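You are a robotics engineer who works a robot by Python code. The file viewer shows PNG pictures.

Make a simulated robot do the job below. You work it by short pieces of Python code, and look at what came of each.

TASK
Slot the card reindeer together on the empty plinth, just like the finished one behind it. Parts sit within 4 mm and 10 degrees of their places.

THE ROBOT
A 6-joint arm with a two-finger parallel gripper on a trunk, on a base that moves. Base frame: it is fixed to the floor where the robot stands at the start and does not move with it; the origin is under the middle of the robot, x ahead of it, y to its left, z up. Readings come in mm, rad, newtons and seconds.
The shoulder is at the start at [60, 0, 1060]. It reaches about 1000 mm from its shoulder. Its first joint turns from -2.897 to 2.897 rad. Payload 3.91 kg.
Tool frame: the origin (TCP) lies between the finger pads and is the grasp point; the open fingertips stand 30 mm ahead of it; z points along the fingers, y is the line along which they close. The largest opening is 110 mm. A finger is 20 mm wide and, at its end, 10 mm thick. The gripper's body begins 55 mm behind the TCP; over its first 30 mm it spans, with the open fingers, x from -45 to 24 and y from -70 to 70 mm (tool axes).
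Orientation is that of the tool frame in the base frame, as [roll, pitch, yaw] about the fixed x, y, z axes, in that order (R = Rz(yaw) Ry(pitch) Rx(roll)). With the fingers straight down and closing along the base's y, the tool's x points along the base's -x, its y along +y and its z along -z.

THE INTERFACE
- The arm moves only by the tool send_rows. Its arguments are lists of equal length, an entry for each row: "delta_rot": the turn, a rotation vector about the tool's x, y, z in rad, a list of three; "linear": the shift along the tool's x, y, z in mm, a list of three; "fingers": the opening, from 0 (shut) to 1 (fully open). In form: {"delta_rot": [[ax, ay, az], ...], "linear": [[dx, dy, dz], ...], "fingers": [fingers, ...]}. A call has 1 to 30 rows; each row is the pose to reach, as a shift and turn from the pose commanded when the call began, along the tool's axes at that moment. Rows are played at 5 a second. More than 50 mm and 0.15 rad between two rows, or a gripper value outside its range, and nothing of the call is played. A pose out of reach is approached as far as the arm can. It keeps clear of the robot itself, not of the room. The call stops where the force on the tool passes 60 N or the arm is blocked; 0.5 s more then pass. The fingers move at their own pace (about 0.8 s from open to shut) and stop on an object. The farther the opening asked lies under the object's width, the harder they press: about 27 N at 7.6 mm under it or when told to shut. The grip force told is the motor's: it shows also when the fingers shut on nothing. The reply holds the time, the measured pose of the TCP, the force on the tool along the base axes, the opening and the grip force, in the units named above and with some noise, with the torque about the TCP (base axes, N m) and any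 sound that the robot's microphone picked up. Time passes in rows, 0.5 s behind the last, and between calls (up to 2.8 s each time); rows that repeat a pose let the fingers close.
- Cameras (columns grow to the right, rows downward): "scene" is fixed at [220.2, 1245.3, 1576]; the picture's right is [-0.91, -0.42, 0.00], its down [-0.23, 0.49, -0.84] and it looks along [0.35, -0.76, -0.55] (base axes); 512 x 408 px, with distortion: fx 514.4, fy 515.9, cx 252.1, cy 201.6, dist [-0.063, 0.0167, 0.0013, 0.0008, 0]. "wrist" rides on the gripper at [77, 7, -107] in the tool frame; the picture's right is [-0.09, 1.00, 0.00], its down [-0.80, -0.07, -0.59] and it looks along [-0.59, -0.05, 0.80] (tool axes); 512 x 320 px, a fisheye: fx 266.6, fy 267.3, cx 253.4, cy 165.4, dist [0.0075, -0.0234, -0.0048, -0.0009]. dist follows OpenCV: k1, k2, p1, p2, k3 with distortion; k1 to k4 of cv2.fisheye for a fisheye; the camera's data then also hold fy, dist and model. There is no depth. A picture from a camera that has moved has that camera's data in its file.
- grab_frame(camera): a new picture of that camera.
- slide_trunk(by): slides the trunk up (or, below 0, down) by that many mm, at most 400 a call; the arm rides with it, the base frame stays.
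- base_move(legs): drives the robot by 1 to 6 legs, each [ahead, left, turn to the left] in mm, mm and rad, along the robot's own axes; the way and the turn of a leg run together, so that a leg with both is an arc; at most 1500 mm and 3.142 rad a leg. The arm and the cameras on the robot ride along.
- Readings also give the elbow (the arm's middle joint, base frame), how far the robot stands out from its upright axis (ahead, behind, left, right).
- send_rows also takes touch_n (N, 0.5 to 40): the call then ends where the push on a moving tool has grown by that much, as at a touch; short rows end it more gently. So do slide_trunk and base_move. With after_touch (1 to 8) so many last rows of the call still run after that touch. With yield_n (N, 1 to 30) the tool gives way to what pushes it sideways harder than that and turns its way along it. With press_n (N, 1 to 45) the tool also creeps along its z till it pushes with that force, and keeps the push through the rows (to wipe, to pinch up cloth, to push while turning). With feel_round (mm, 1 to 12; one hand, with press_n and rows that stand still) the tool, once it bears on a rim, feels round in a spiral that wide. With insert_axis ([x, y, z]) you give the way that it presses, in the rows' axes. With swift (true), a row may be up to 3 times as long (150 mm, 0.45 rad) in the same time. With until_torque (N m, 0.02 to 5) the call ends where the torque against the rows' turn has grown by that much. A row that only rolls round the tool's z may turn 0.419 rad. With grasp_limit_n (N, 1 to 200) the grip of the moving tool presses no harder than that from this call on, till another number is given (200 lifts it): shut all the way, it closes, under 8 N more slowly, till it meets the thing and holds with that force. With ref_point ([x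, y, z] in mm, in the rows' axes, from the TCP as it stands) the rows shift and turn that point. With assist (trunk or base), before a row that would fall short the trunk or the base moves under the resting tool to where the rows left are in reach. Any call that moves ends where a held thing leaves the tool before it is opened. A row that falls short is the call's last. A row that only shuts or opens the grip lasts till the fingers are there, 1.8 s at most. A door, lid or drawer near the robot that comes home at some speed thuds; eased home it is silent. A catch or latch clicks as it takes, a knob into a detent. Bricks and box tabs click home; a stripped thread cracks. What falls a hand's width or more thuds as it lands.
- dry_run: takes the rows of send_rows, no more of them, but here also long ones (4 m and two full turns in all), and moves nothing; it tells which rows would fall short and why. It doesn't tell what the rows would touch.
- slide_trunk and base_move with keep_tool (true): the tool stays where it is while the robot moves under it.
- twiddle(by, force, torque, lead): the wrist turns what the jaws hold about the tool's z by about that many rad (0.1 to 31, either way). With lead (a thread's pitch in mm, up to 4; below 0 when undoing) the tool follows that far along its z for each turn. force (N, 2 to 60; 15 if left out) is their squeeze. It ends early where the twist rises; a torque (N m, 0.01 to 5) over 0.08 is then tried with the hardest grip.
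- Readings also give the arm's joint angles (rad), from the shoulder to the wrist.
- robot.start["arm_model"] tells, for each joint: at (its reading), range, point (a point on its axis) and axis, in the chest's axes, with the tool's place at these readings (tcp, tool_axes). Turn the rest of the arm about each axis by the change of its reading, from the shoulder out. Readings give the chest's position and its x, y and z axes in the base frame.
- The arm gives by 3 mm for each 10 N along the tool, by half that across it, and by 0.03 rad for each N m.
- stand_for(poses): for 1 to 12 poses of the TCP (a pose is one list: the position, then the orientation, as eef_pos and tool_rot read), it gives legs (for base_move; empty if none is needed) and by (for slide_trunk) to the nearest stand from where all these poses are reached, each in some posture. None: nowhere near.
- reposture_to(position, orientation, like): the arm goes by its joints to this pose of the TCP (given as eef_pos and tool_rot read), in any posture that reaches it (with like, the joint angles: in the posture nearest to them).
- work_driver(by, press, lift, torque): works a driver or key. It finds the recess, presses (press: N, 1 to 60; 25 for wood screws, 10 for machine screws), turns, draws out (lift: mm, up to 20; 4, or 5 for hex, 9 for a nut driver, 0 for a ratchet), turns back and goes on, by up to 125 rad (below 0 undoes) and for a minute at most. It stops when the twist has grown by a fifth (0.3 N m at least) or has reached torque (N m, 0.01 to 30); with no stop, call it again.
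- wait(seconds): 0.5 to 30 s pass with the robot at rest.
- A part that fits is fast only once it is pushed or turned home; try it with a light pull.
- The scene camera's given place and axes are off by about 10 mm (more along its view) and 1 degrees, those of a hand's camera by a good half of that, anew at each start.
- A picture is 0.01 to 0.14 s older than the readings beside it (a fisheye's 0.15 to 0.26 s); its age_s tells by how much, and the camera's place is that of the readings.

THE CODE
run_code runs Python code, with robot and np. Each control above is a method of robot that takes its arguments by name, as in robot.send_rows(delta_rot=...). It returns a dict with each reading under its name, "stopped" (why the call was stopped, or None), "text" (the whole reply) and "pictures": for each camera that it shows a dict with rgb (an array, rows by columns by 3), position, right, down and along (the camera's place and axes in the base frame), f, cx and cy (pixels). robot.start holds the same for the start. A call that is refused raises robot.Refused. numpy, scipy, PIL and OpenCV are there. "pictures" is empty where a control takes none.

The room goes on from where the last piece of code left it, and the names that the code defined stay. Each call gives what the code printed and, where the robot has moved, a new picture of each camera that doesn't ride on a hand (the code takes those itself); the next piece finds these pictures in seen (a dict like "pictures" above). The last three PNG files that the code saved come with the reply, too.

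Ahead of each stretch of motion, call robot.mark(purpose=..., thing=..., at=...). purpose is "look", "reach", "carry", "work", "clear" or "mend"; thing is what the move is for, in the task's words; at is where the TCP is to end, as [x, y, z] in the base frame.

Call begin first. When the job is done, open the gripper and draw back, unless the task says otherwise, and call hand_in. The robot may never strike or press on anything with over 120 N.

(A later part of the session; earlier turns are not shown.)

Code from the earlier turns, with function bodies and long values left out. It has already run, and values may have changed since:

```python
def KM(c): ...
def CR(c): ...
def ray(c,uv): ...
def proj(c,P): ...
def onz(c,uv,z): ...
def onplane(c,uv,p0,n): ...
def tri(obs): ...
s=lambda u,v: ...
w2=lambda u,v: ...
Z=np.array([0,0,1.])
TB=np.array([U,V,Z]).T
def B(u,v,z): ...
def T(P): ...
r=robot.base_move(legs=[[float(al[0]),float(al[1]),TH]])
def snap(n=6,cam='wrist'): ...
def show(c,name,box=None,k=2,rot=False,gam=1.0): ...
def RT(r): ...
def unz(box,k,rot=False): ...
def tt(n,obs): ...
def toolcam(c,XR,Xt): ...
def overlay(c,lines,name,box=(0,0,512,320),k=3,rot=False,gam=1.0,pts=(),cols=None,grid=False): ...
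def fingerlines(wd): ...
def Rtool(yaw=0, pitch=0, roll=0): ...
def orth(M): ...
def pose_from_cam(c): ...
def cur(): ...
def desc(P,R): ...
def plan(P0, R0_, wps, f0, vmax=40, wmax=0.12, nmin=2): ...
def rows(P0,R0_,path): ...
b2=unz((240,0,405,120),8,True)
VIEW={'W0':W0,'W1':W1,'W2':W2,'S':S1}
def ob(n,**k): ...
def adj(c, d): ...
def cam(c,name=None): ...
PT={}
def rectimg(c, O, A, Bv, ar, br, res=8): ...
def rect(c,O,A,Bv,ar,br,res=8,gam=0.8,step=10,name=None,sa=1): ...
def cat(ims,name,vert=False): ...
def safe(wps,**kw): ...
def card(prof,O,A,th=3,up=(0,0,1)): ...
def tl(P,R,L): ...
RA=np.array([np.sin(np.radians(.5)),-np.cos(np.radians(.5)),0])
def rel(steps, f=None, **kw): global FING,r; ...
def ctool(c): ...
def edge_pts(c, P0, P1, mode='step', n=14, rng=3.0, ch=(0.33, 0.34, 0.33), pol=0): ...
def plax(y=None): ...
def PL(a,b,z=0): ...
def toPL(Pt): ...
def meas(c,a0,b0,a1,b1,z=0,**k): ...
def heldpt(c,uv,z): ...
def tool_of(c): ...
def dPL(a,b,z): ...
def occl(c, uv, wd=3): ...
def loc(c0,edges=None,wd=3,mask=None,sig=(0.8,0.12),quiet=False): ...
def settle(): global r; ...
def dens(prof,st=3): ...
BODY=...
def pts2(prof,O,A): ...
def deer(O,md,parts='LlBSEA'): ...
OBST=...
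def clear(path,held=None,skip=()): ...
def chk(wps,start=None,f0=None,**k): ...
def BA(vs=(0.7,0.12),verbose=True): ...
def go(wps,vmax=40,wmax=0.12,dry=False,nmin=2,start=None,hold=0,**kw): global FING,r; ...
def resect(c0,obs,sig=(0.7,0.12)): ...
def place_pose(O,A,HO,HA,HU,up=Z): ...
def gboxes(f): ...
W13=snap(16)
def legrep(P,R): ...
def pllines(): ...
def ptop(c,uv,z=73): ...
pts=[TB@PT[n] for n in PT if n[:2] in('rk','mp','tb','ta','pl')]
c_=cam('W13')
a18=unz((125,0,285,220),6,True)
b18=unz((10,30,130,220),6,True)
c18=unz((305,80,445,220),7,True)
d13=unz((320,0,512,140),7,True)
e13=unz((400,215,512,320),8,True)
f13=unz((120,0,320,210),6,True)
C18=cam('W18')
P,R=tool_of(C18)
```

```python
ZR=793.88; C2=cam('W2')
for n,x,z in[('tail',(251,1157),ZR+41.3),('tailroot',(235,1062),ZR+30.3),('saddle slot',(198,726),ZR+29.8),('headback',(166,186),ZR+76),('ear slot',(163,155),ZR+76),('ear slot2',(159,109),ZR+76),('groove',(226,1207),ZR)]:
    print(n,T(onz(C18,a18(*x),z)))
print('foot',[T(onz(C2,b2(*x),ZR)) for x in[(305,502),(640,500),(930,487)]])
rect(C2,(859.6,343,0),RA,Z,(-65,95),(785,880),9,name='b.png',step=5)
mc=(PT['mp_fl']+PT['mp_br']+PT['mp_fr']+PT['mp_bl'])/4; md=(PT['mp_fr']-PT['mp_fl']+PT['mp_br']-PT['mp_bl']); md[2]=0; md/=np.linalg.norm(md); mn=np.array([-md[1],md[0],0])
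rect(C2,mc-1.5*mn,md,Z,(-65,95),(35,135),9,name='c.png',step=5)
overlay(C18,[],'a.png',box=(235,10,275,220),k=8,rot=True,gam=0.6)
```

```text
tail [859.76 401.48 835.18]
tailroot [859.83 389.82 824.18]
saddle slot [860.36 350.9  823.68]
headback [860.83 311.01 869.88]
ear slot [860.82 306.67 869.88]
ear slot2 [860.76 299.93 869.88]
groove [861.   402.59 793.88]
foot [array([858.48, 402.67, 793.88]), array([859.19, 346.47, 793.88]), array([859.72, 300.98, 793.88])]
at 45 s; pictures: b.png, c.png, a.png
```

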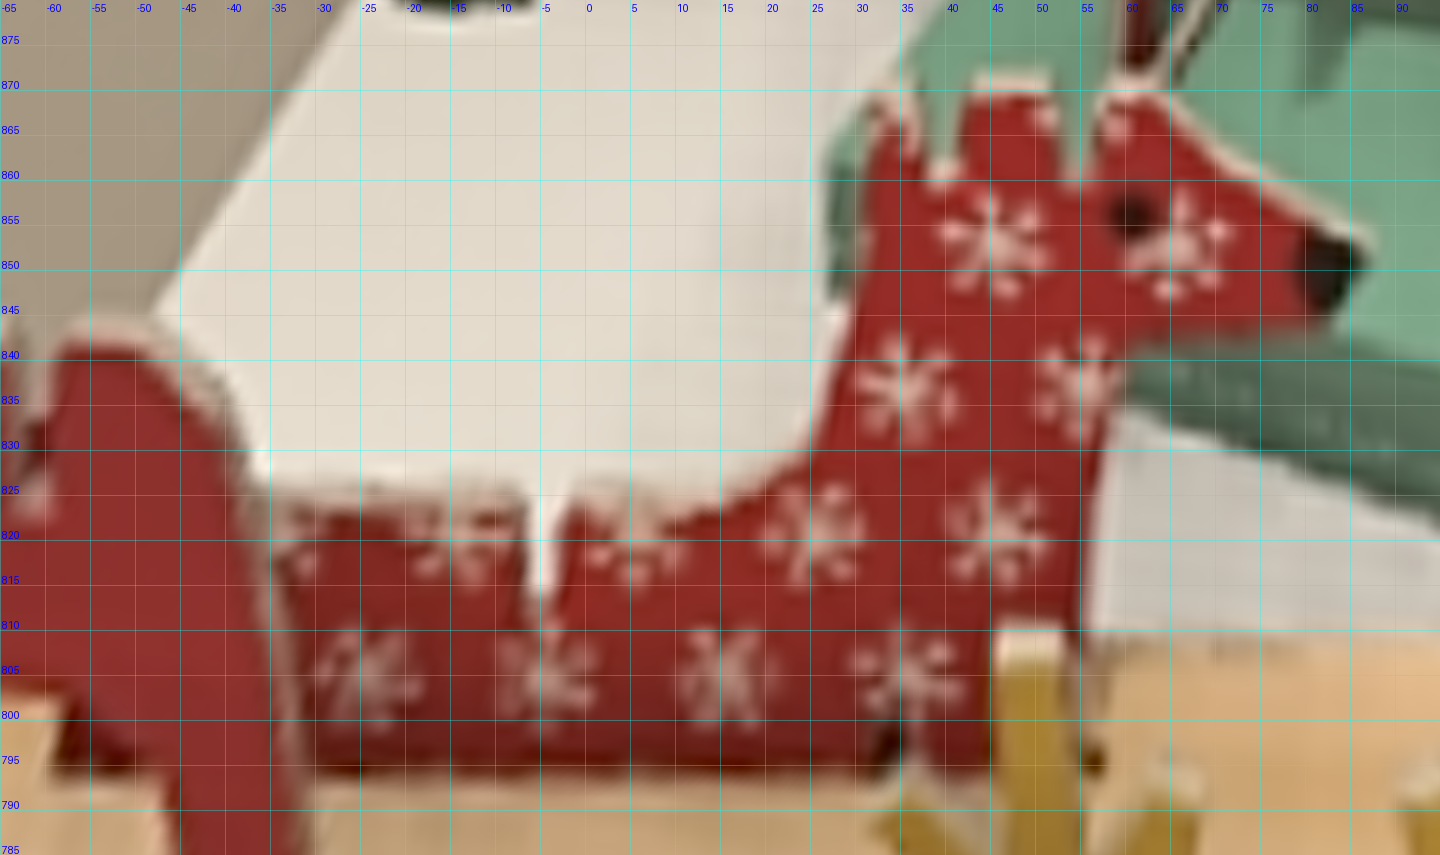

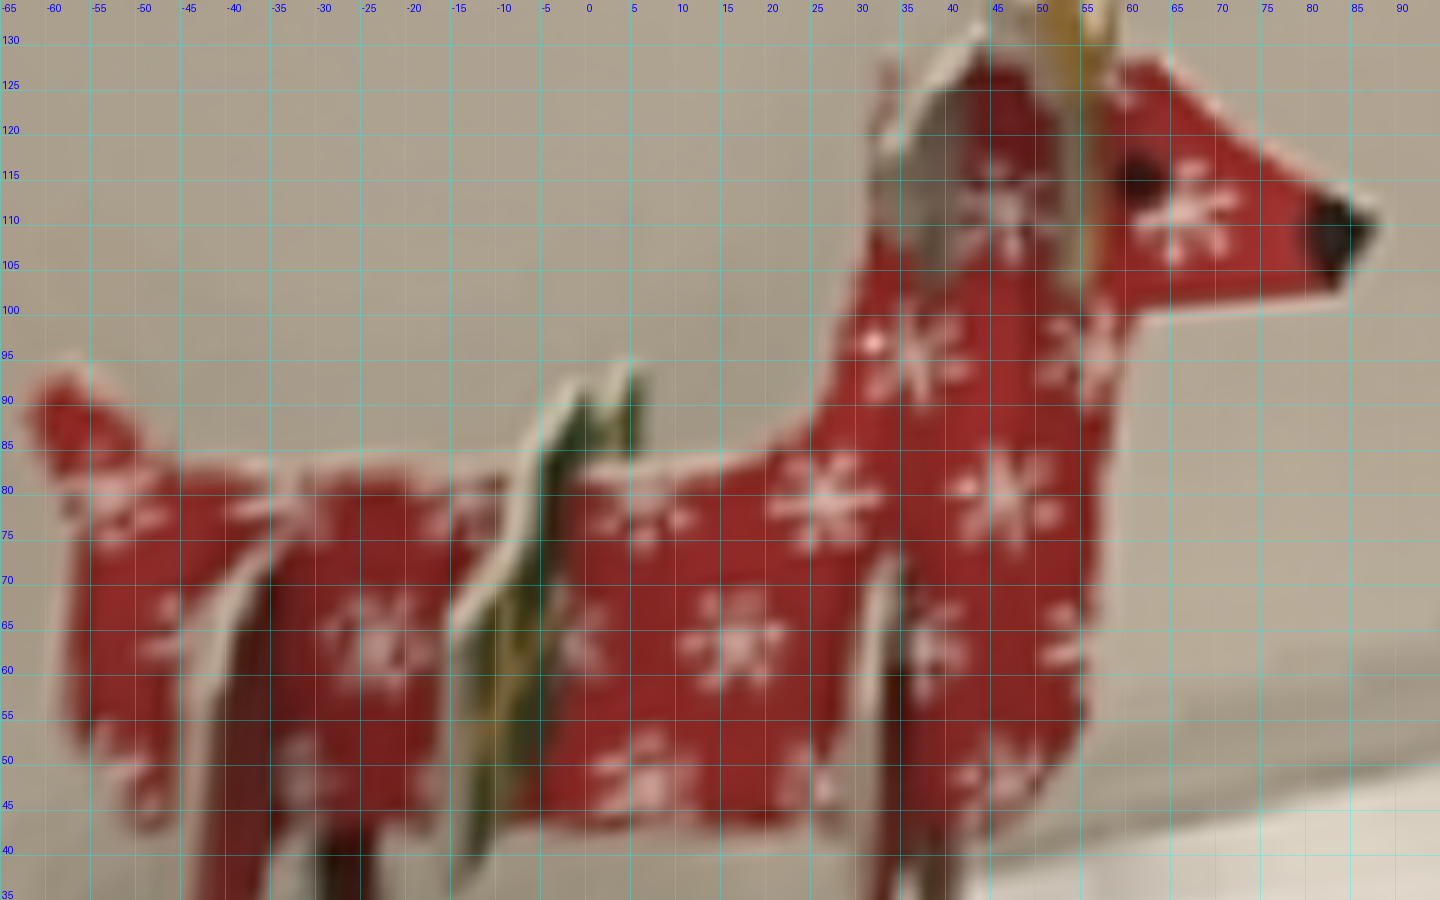

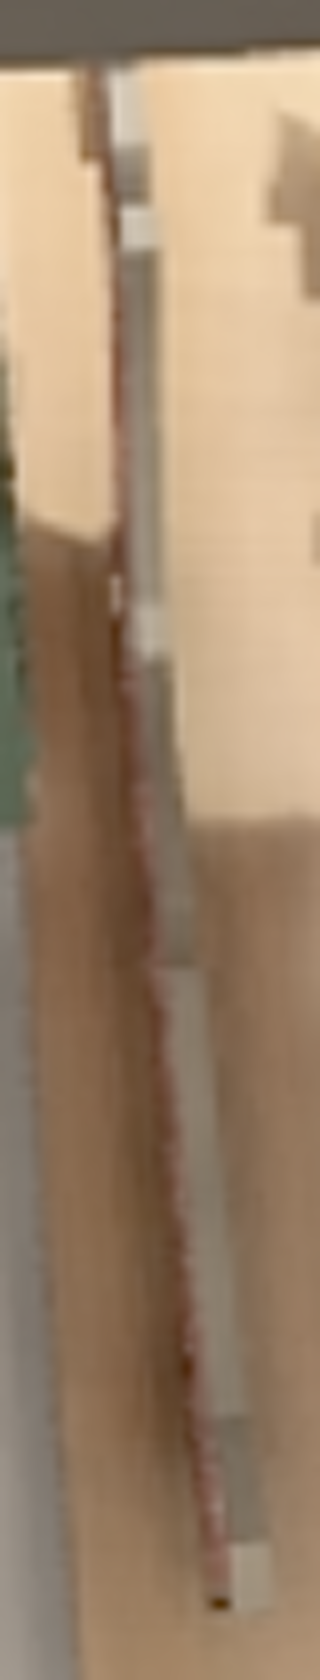

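```python
BO=np.array([860.3,343.6,741.2])
go([(B(860.1,342,831.3),Rtool(-89.45,0,0.15),25.5)],vmax=16,start=(P,R),hold=2)
W19=snap(16); C19=cam(W19); pts=[TB@PT[n] for n in PT if n[:2] in('rk','mp','tb','ta','pl')]
overlay(C19,[],'a.png',box=(70,0,400,220),k=4,rot=True,gam=0.7,pts=pts)
overlay(C19,card(BODY,BO,RA),'b.png',box=(210,0,300,220),k=6,rot=True,gam=0.6)
```

```text
t 46.0 rows 7 stopped None F [0.08 0.6  0.2 ] tq [0.03 0.   0.01] w 25.5 0.0
 aim  P [860.1 342.  831.3] yaw -89.45 pitch -0.00 roll 0.15
 cam  P [860.93 340.77 831.27] yaw -89.52 pitch -0.03 roll 0.05
 read P [862.7  341.29 832.2 ] yaw -89.53 pitch -0.11 roll -0.09
at 46 s; pictures: scene, a.png, b.png
```

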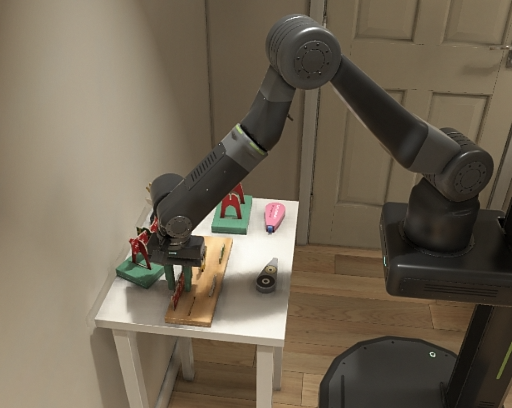

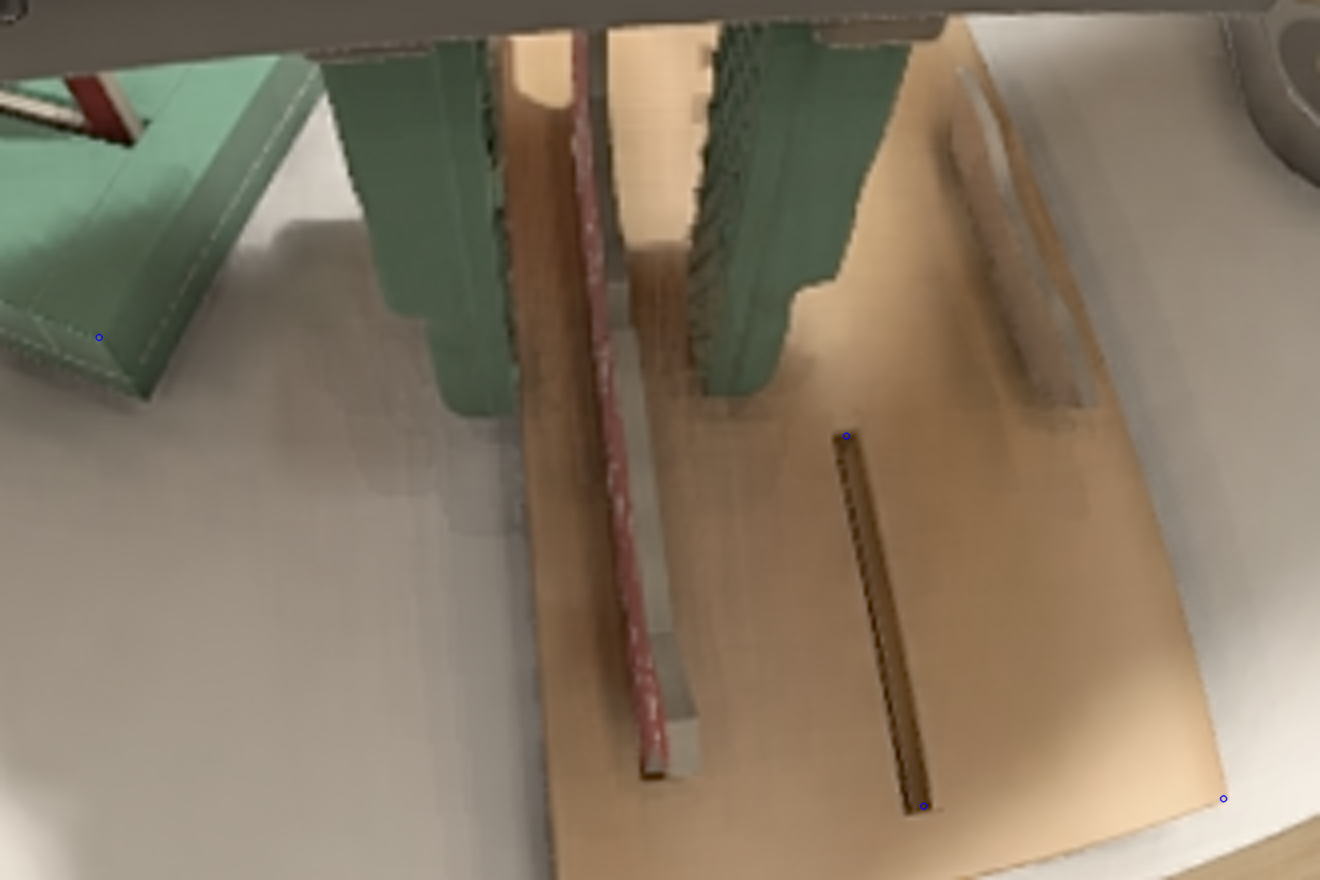

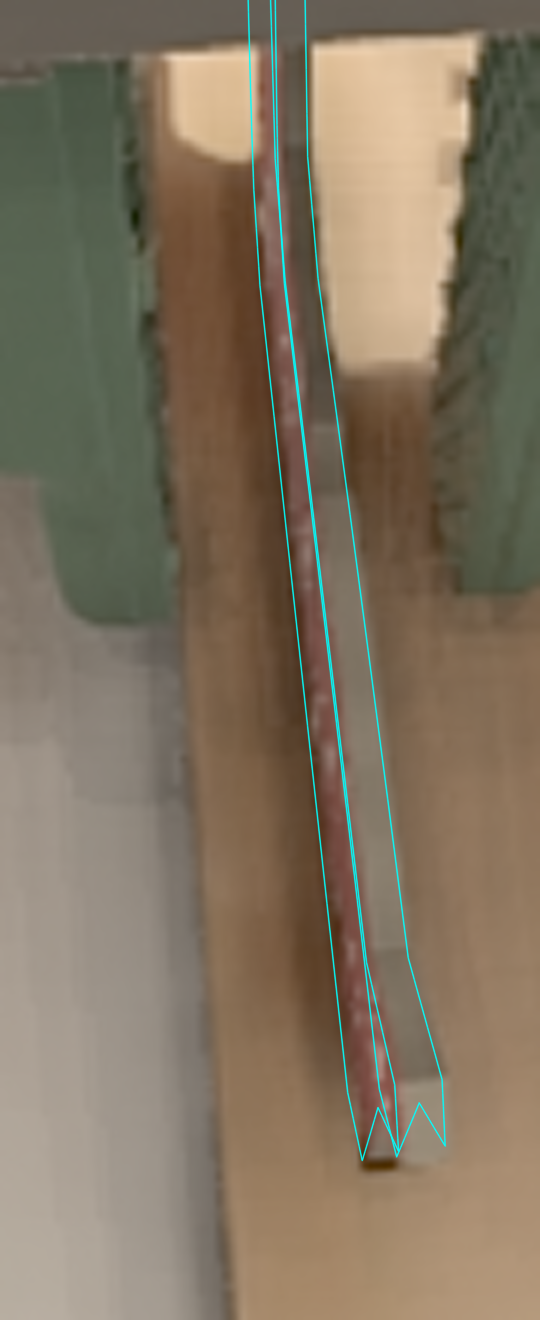

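```python
g19=unz((210,0,300,220),6,True); h19=unz((70,0,400,220),4,True)
C19=resect(W19,[('rk_fl',h19(1226,802)),('rk_l2l',h19(929,808)),('rk_l2r',h19(853,434))])
P,R=tool_of(C19); print(desc(P,R))
for n,x,z in[('tail',(420,1080),ZR+41.3),('tailroot',(388,950),ZR+30.3),('saddle slot r',(332,492),ZR+29.4),('saddle slot f',(325,424),ZR+29.4),('groove',(380,1171),ZR)]:
    print(n,T(onz(C19,g19(*x),z)))
rel([(-0.3,0,0)]*3,f=0)
W20=snap(16); C20=cam(W20)
overlay(C20,card(BODY,BO,RA),'b.png',box=(210,0,300,220),k=6,rot=True,gam=0.6)
```

```text
resect [ 0.65  0.17  0.41  0.01  0.04 -0.06] [-0.44  0.53  0.08  0.05  0.46 -0.79]
P [861.61 340.34 831.04] yaw -89.48 pitch -0.03 roll 0.05
tail [860.31 401.1  835.18]
tailroot [860.39 389.52 824.18]
saddle slot r [860.57 350.52 823.28]
saddle slot f [860.49 343.79 823.28]
groove [860.45 402.32 793.88]
t 47.2 stopped None F [-2.05 -0.51  0.5 ] tq [-0.05  0.05 -0.03] w 2.2 27.5
 cam  P [861.7  339.86 831.48] yaw -89.54 pitch 0.12 roll 0.19
 read P [862.17 341.25 832.5 ] yaw -89.53 pitch -0.00 roll 0.03
 > mean force: [-1.13, -0.7, -0.26]
at 47 s; pictures: scene, b.png
```

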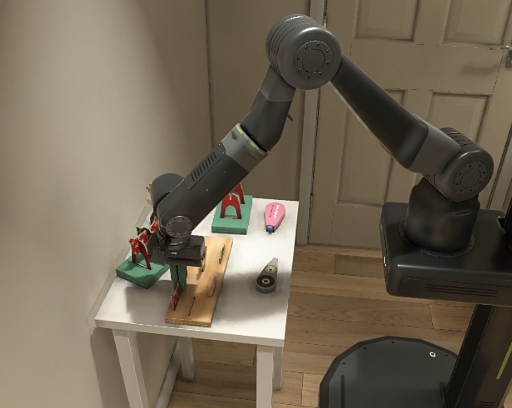

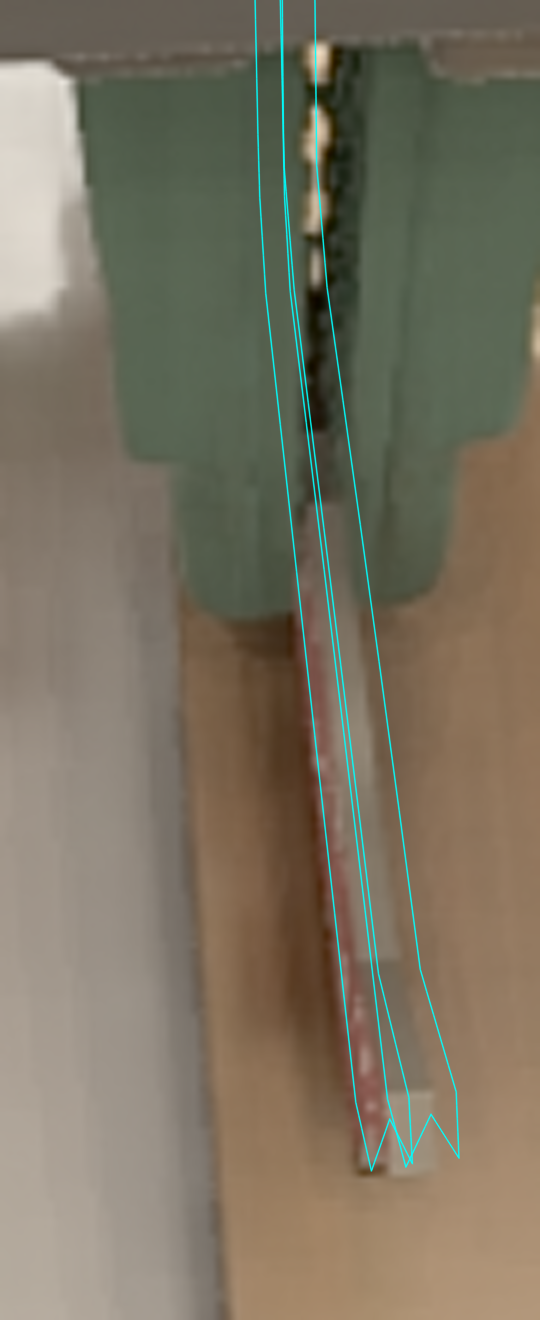

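```python
xs=[heldpt(W20,g19(*x),z) for x,z in[((317,431),8.0),((322,500),8.0),((378,960),7.2),((408,1092),-3.9)]]; print(np.array(xs))
sx=(xs[0][0]+xs[1][0])/2; print('saddle x',sx,'-> origin x',sx-3.85,' tail ->',xs[3][0]-57.6)
P,R=tool_of(C20); P=P+B(0.2,-0.25,-0.2); print(desc(P,R))
# body frame in the tool: origin = a 0 on its lower edge
BA_=(TB@RA)@R; BU=Z@R; BA_[1]=0;BU[1]=0; BA_/=np.linalg.norm(BA_); BU/=np.linalg.norm(BU)
BOt=(B(860.3,343.35,783.5)-P)@R; print(BOt); BOt[1]=-0.25; print(BA_,BU)
heldbody=BOt+dens(BODY)[:,:1]*BA_+(dens(BODY)[:,1:]-42.3)*BU
PLc=np.mean([PT[k] for k in('pl_fl','pl_fr','pl_br','pl_bl')],0); PLc=PL(0,0.45); print(PLc); e1,e2=plax()
def bodypose(a,bf,zf,tilt,yaw=0.35):
    # front slot's mouth at (a,bf,zf) in plinth axes, head down by tilt
    t=np.radians(tilt); h=-e2+np.radians(yaw)*e1; h/=np.linalg.norm(h)
    A=h*np.cos(t)-Z*np.sin(t); up=Z*np.cos(t)+h*np.sin(t)
    return place_pose(PL(a,bf,zf)-35*A,A,BOt,BA_,BU,up)
def bodyrep(P,R):
    f_,r_=[toPL(T(P+R@(BOt+a*BA_))) for a in(35,-35)]; up=T(R@BU); print('front mouth',f_,'rear mouth',r_,'tilt %.2f side lean %.2f'%(np.degrees(np.arcsin((r_[2]-f_[2])/70)),np.degrees(up@e1))); return f_,r_
Pp,Rp=bodypose(-0.3,-31.5,80,4.5); print(desc(Pp,Rp))
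OBST['new']=np.vstack(list(deer(PLc-Z,-e2,'Ll').values())); del OBST['body']
wp=[(P+B(-0.8,0,3),R,0),(P+B(-0.8,0,16),R,0),(B(858,338,905),R,0),(B(812,220,938),Rp,0),(Pp+B(0,40,8),Rp,0),(Pp,Rp,0)]
chk(wp,start=(P,R),held=heldbody)
```

```text
[[ 3.94 -0.35  8.  ]
 [10.73 -0.05  8.  ]
 [49.77  0.01  7.2 ]
 [61.43  0.07 -3.9 ]]
saddle x 7.33744975567749 -> origin x 3.4874497556774897  tail -> 3.8299452217962013
P [861.9  339.61 831.28] yaw -89.54 pitch 0.12 roll 0.19
[ 3.85 -1.41 47.78]
[-1.  0.  0.] [-0.  0. -1.]
[799.25  33.75 799.93]
P [799.2   29.65 930.02] yaw -87.35 pitch -4.38 roll 0.00
clear: new-held 7.4@40, model-palm 20.5@16, ant-fing 30.5@0, ant-held 30.9@11, new-fing 32.9@37 of 41
at 47 s; pictures: none, as the robot has not moved
```

```python
robot.mark(purpose='carry',thing='body piece',at=(Pp-38*Z).tolist())
go(wp,start=(P,R),vmax=30,hold=2)
W21=snap(20); show(W21,'w.png',k=3,rot=True,gam=0.8)
S21=snap(16,'scene'); show(S21,'s.png',box=(195,140,275,245),k=10,gam=0.8)
```

```text
t 51.5 rows 17 stopped None F [0.49 1.21 0.1 ] tq [-0.03  0.01  0.02] w 2.2 27.0
 aim  P [799.2   29.65 930.02] yaw -87.35 pitch -4.38 roll 0.00
 cam  P [798.09  29.46 929.74] yaw -87.41 pitch -4.68 roll -0.27
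 read P [797.49  29.9  929.7 ] yaw -87.47 pitch -4.87 roll -0.38
at 51 s; pictures: scene, w.png, s.png
```

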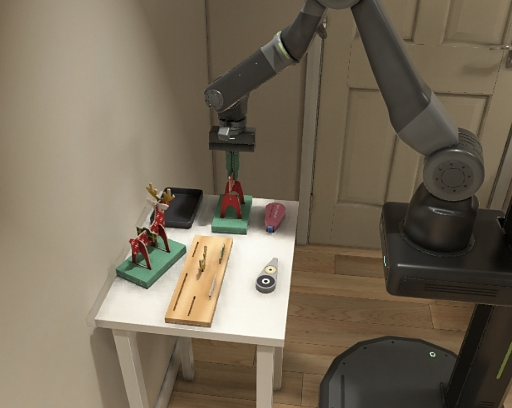

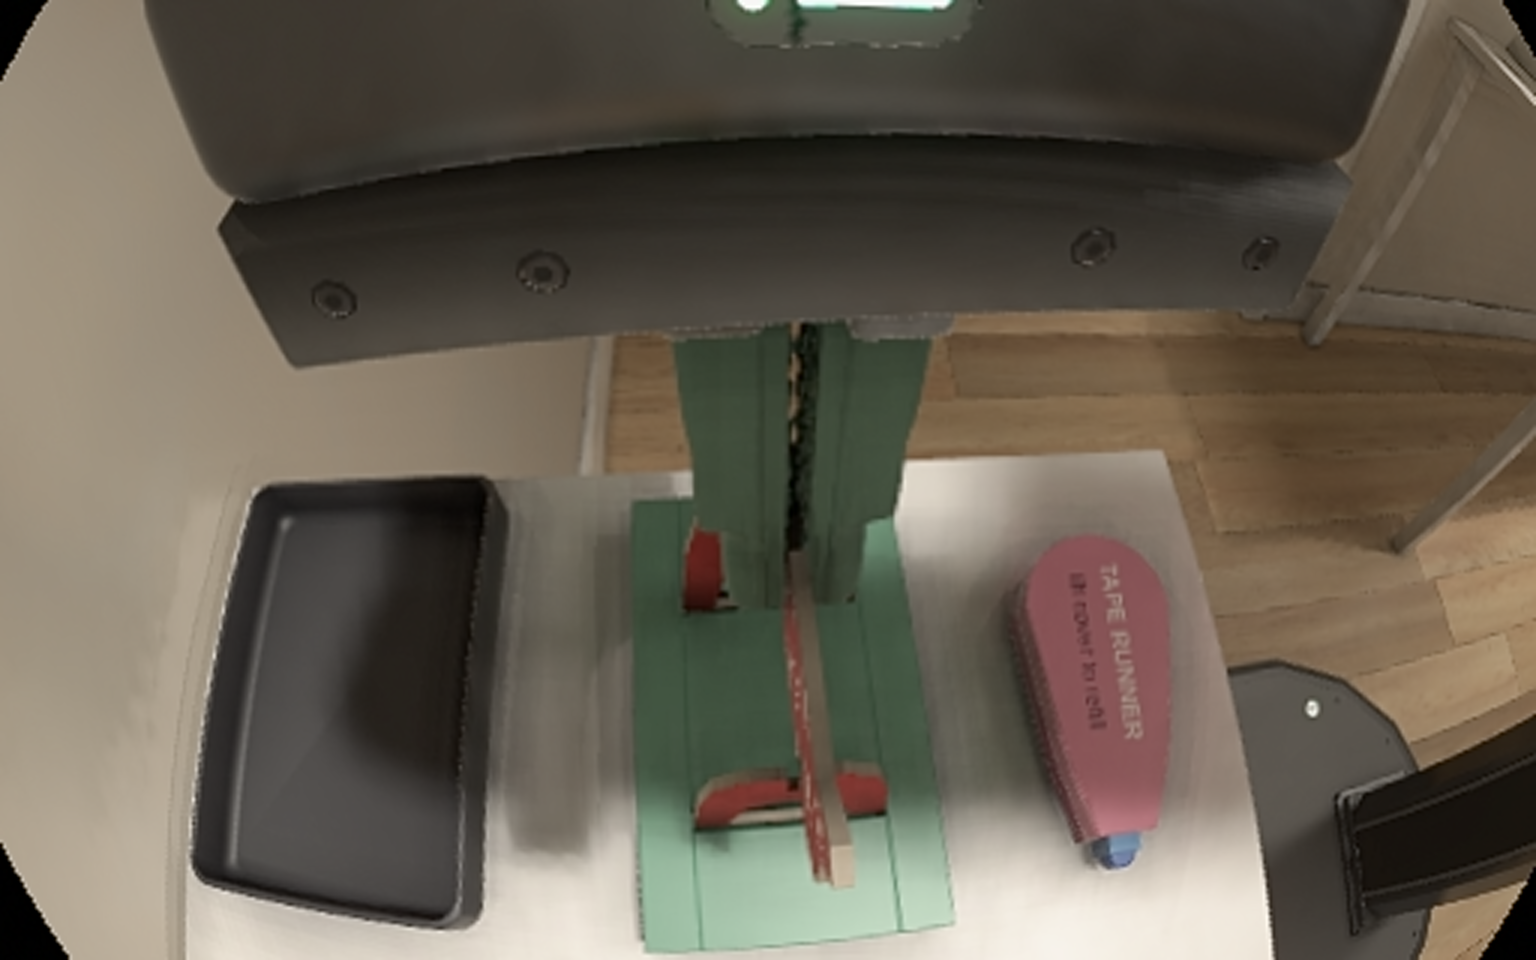

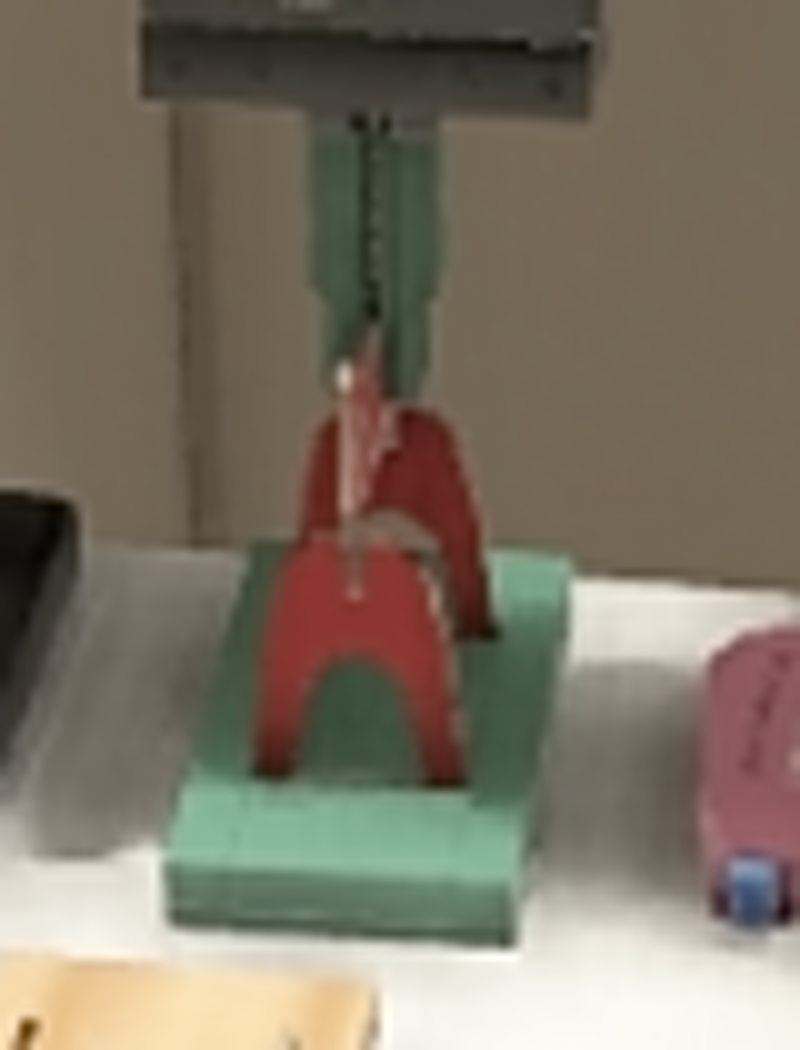

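```python
E21=[((45,72),(45,-72),'step'),((-45,72),(-45,-45),'step'),((-42,75),(42,75),'step'),((28,-75),(43,-75),'step'),
     ((28.7,28),(28.7,-28),'line'),((-28.7,20),(-28.7,-28),'line'),((-28.7,44),(-28.7,72),'line'),((28.7,44),(28.7,72),'line'),((14,-31.45),(26,-31.45),'step')]
C21=loc(W21,E21); P,R=tool_of(C21); print(desc(P,R)); bodyrep(P,R)
def heldlines(P,R,prof,O,A,Uv): return [[P+R@(O+a*A+b*Uv+np.array([0,sg*1.5,0])) for a,b in prof] for sg in(-1,1)]
LEGp=np.array([(-28,0),(-25.3,36),(-18.2,68),(-10.3,77),(-2.9,77),(-1.7,61),(1.7,61),(2.9,77),(10.3,77),(18.2,68),(25.3,36),(28,0)],float)
overlay(C21,pllines()+card(LEGp,PL(-0.6,35.1,-4),e1)+heldlines(P,R,BODY-[0,42.3],BOt,BA_,BU),'a.png',box=(185,0,310,165),k=8,rot=True,gam=0.7)
overlay(C21,[],'b.png',box=(210,15,290,85),k=15,rot=True,gam=0.7)
```

```text
loc [-0.08 -0.49  1.54  0.01  0.02 -0.04] n [14, 14, 8, 1, 14, 12, 6, 6, 1] med [-0.33  0.04 -0.05 -0.22  0.1   0.09  0.29 -0.15  1.07]
P [798.01  29.07 928.16] yaw -87.38 pitch -4.69 roll -0.26
front mouth [ -1.31 -31.76  77.99] rear mouth [-1.69 37.99 83.86] tilt 4.81 side lean -0.24
at 51 s; pictures: a.png, b.png
```

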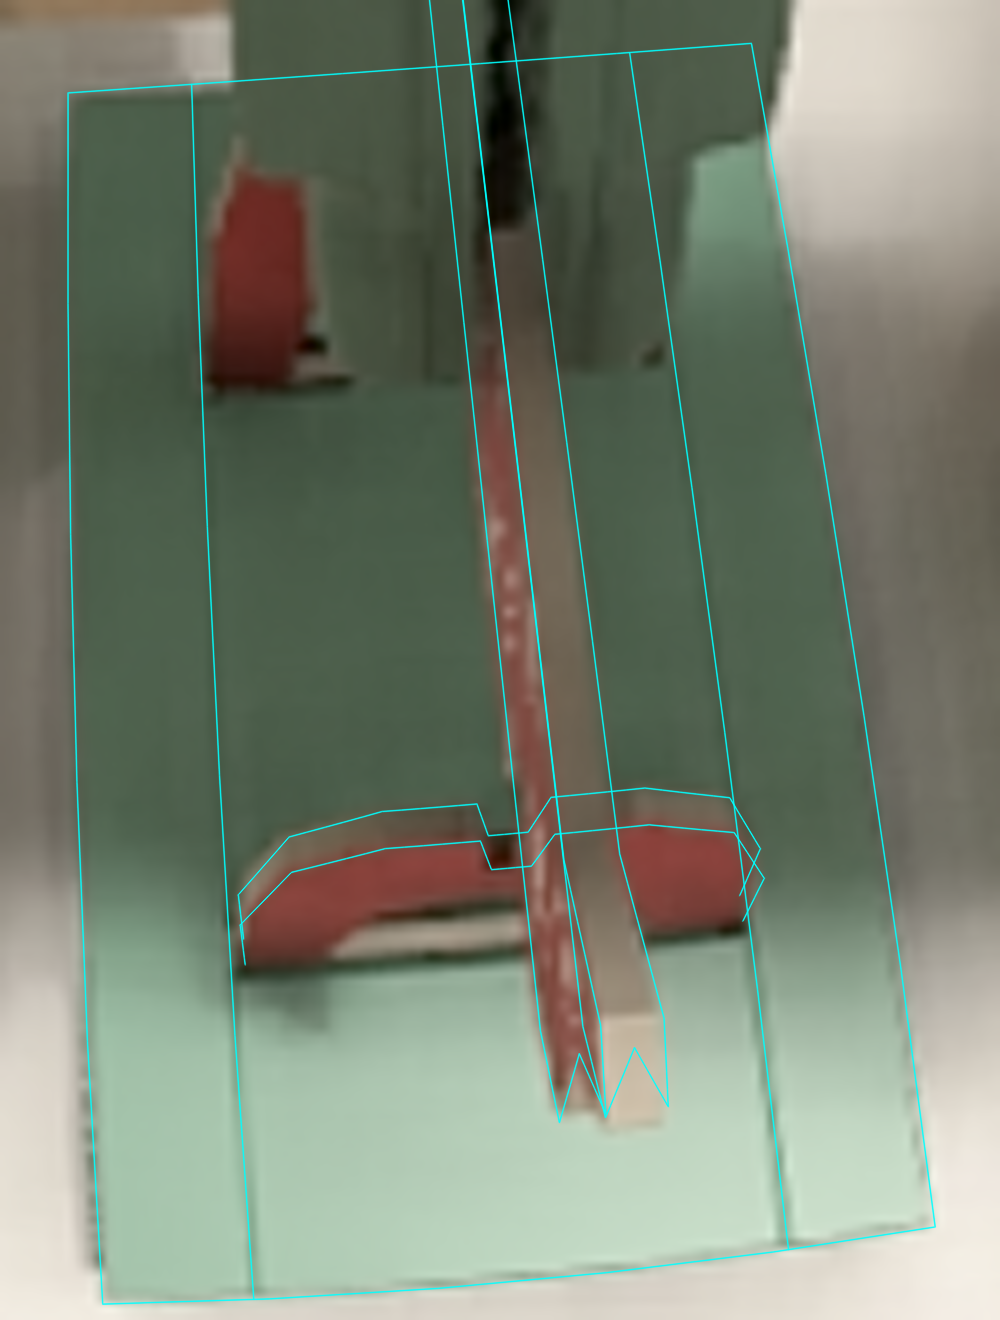

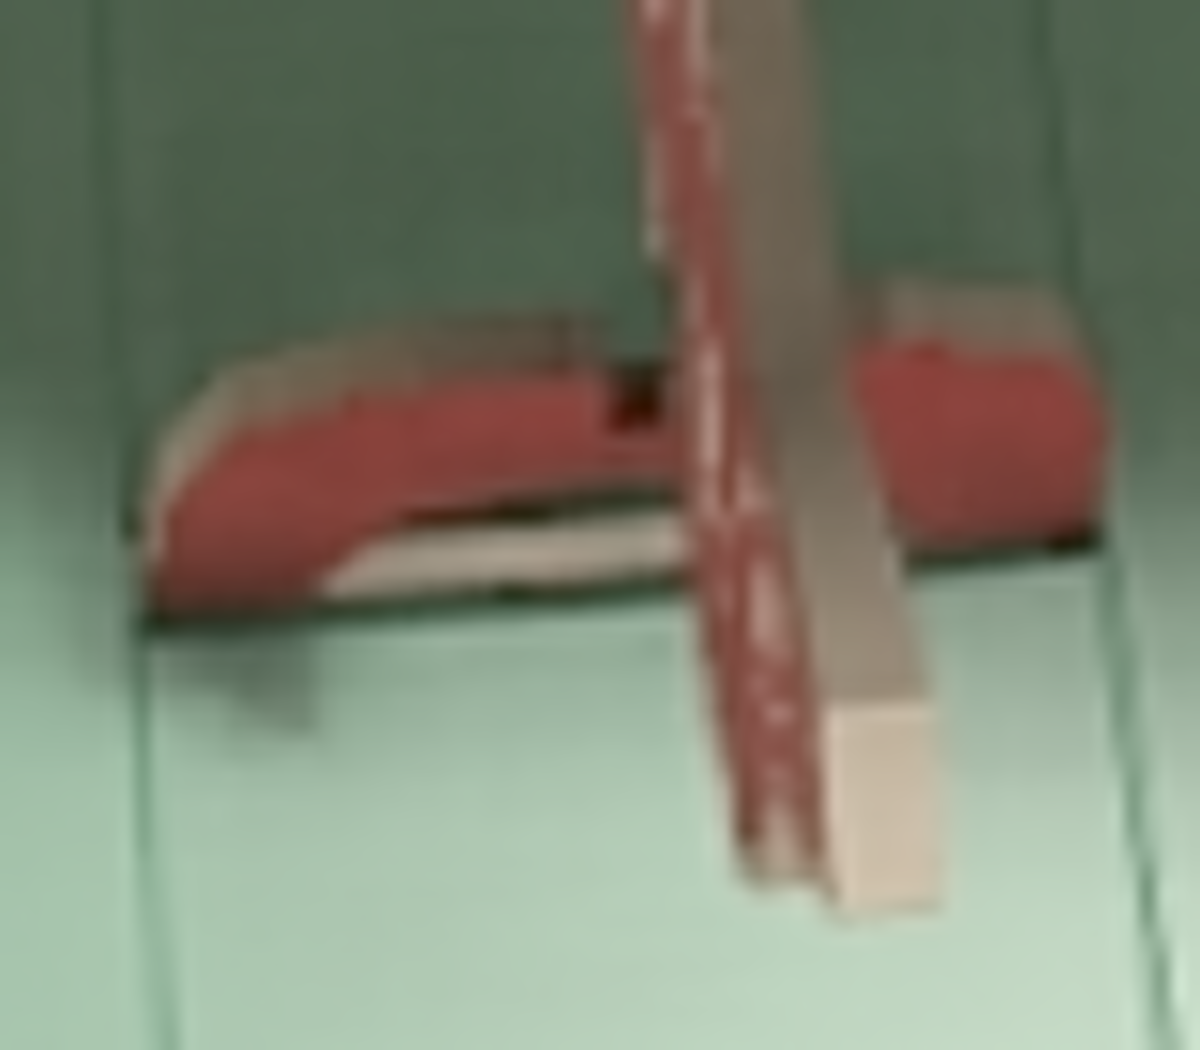

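```python
ct=ctool(W21); print('rear slot front lip',onplane(ct,unz((210,15,290,85),15,True)(655,262),(0,0,47.8),np.array([0,0,1.])))
d0=dPL(0.75,0.2,0)
steps=[d0+[0,0,-z] for z in(0.5,2,4,6,8,11,14,17,19.5,21.5,23.2,24.8,24.8,24.8)]
rel(steps,touch_n=3)
W22=snap(16); C22=loc(W22,E21); P,R=tool_of(C22); print(desc(P,R)); bodyrep(P,R)
overlay(C22,pllines()+card(LEGp,PL(-0.6,35.1,-4),e1),'a.png',box=(175,0,320,185),k=7,rot=True,gam=0.7)
```

```text
rear slot front lip [34.71  1.49 47.8 ]
t 54.4 stopped None F [ 0.4  -1.07  1.  ] tq [-0.09 -0.   -0.01] w 2.2 26.8
 cam  P [799.66  30.8  903.01] yaw -87.40 pitch -4.63 roll -0.18
 read P [799.53  30.73 904.4 ] yaw -87.47 pitch -4.64 roll -0.38
 > mean force: [0.77, -1.28, 0.59]
loc [-0.17 -0.12 -0.42  0.    0.   -0.01] n [14, 12, 9, 2, 14, 8, 6, 6, 2] med [-0.26  0.11  0.17 -0.13  0.29  0.05  0.18 -0.09 -0.62]
P [799.51  31.13 903.3 ] yaw -87.39 pitch -4.63 roll -0.18
front mouth [  0.19 -29.81  53.16] rear mouth [-0.18 39.95 58.95] tilt 4.75 side lean -0.15
at 54 s; pictures: scene, a.png
```

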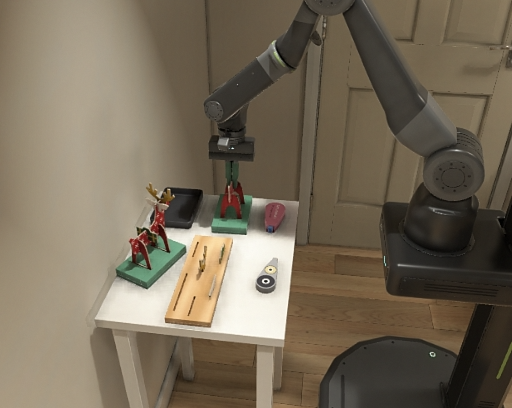

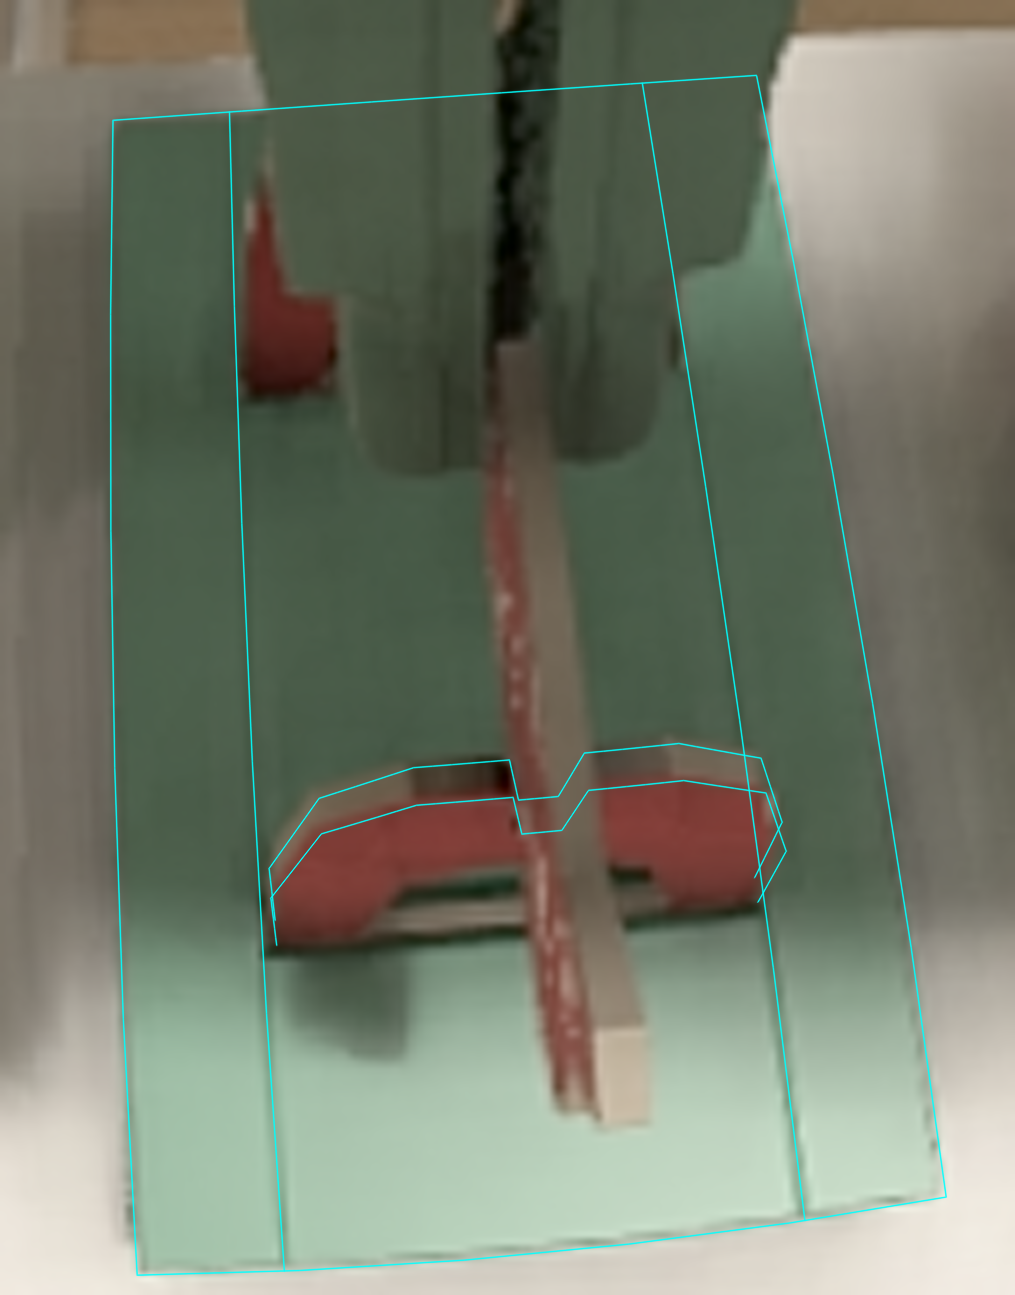

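```python
robot.mark(purpose='work',thing='body piece',at=(PL(-0.3,-3.5,0)@TB.T+np.array([0,0,90])).tolist())
d=dPL(-0.3,-4.0,0)
rel([d*.3,d*.7,d,d,d])
W23=snap(16); C23=loc(W23,E21); P,R=tool_of(C23); print(desc(P,R)); bodyrep(P,R)
overlay(C23,pllines()+card(LEGp,PL(-0.6,35.1,-4),e1),'a.png',box=(175,0,320,185),k=7,rot=True,gam=0.7)
```

```text
t 55.5 stopped None F [ 0.6   0.23 -0.5 ] tq [-0.05  0.02  0.  ] w 2.2 27.6
 cam  P [798.68  26.39 904.32] yaw -87.36 pitch -4.70 roll -0.29
 read P [799.43  27.09 904.7 ] yaw -87.41 pitch -4.81 roll -0.38
 > mean force: [-0.39, -0.37, 0.02]
loc [ 0.52 -1.87  0.63  0.01  0.03 -0.01] n [13, 13, 5, 2, 14, 10, 6, 5, 2] med [-0.48  0.   -0.12 -0.3   0.36 -0.04  0.1  -0.29  0.44]
P [799.29  27.64 902.79] yaw -87.35 pitch -4.70 roll -0.30
front mouth [ -0.04 -33.24  52.61] rear mouth [-0.47 36.52 58.49] tilt 4.82 side lean -0.27
at 56 s; pictures: scene, a.png
```

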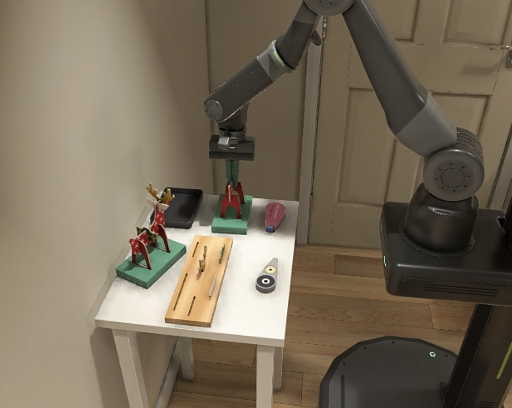

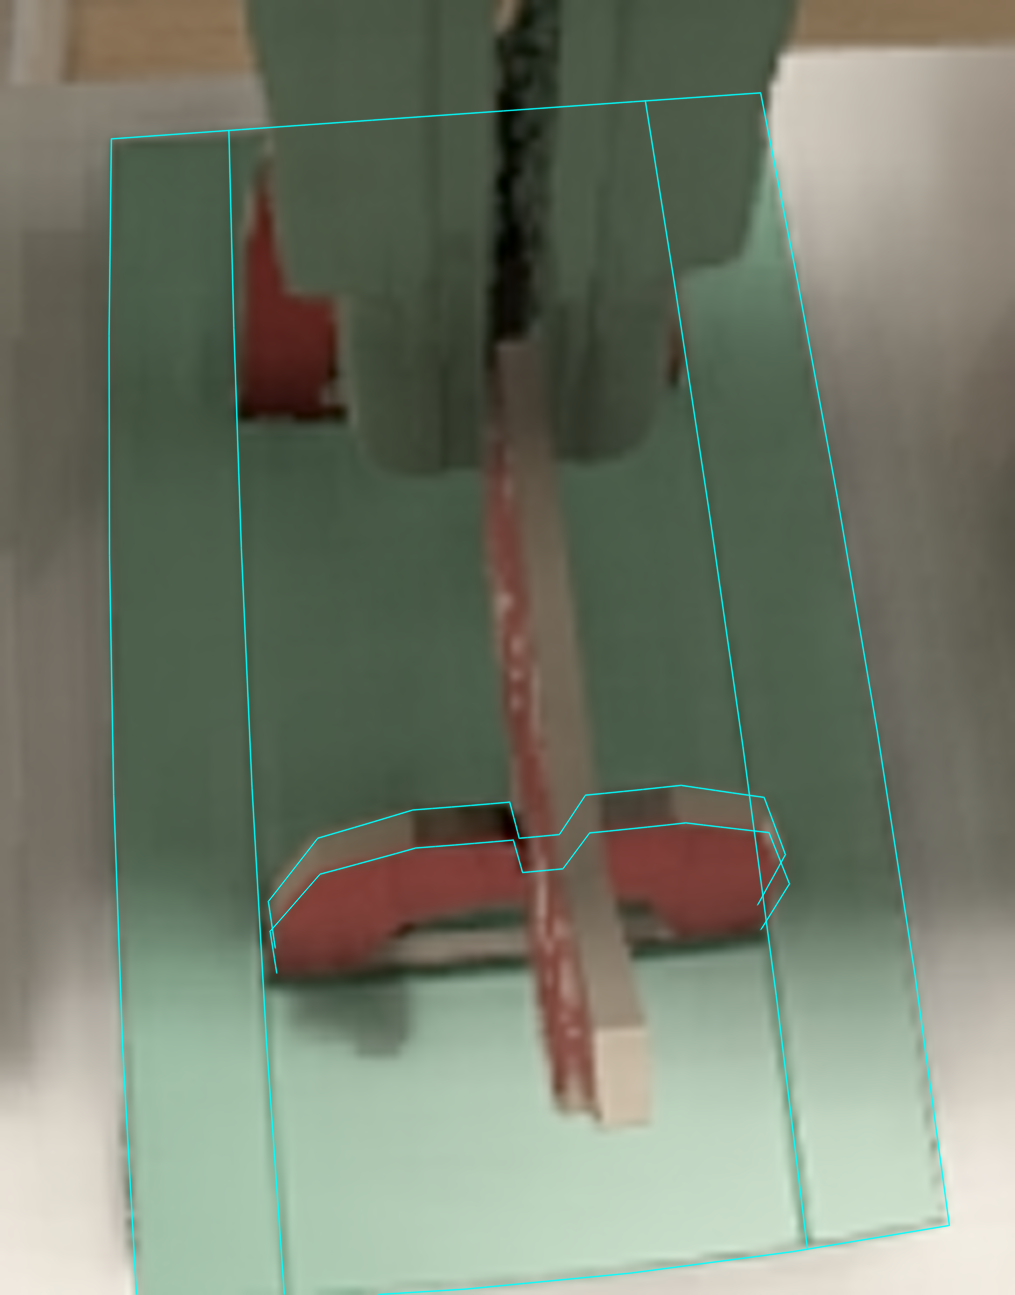

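```python
path=[]
for bf,zf,tl_ in[(-33.8,52.6,4.8),(-34.3,52.6,4.5),(-34.4,52.6,3.4),(-34.5,52.4,2.3),(-34.5,52.0,1.2),(-34.6,51.2,0.3)]+[(-34.7,z,0.15) for z in np.arange(49.5,38,-1.5)]:
    Pp,Rp=bodypose(-0.15,bf,zf,tl_); path.append((Pp,Rp,0))
def play(path,start,**kw):
    global r
    r=robot.send_rows(**rows(*start,path),**kw); P1,R1=cur()
    print('t',r['time'],'stopped',r['stopped'],'F',T(r['contact_force']),'tq',T(r['ft_torque']),'w',r['width'],r['grasp_force']); print(' cam ',desc(P1,R1)); print(' read',desc(np.array(r['eef_pos']),RT(r)))
    for l in r['text'].split('\n'):
        if 'sound' in l or 'mean' in l or 'heard' in l: print(' >',l)
play(path,(P,R),touch_n=5)
W24=snap(16); C24=loc(W24,E21); P,R=tool_of(C24); print(desc(P,R)); bodyrep(P,R)
overlay(C24,pllines()+card(LEGp,PL(-0.6,35.1,-4),e1),'a.png',box=(175,0,320,185),k=7,rot=True,gam=0.7)
```

```text
t 58.7 stopped None F [0.57 0.14 4.5 ] tq [0.06 0.01 0.02] w 2.2 26.5
 cam  P [799.13  28.73 889.19] yaw -87.44 pitch 0.06 roll 0.06
 read P [799.56  30.5  889.  ] yaw -87.52 pitch 0.11 roll -0.03
loc [ 0.08 -0.79 -0.27  0.04  0.01 -0.01] n [13, 13, 3, 13, 9, 5, 4, 2] med [-0.26 -0.01 -0.15  0.02  0.1   0.17 -0.33  0.32]
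P [799.26  29.56 888.91] yaw -87.43 pitch 0.04 roll 0.06
front mouth [ -0.32 -35.37  41.15] rear mouth [-0.64 34.63 41.24] tilt 0.08 side lean 0.06
at 59 s; pictures: scene, a.png
```

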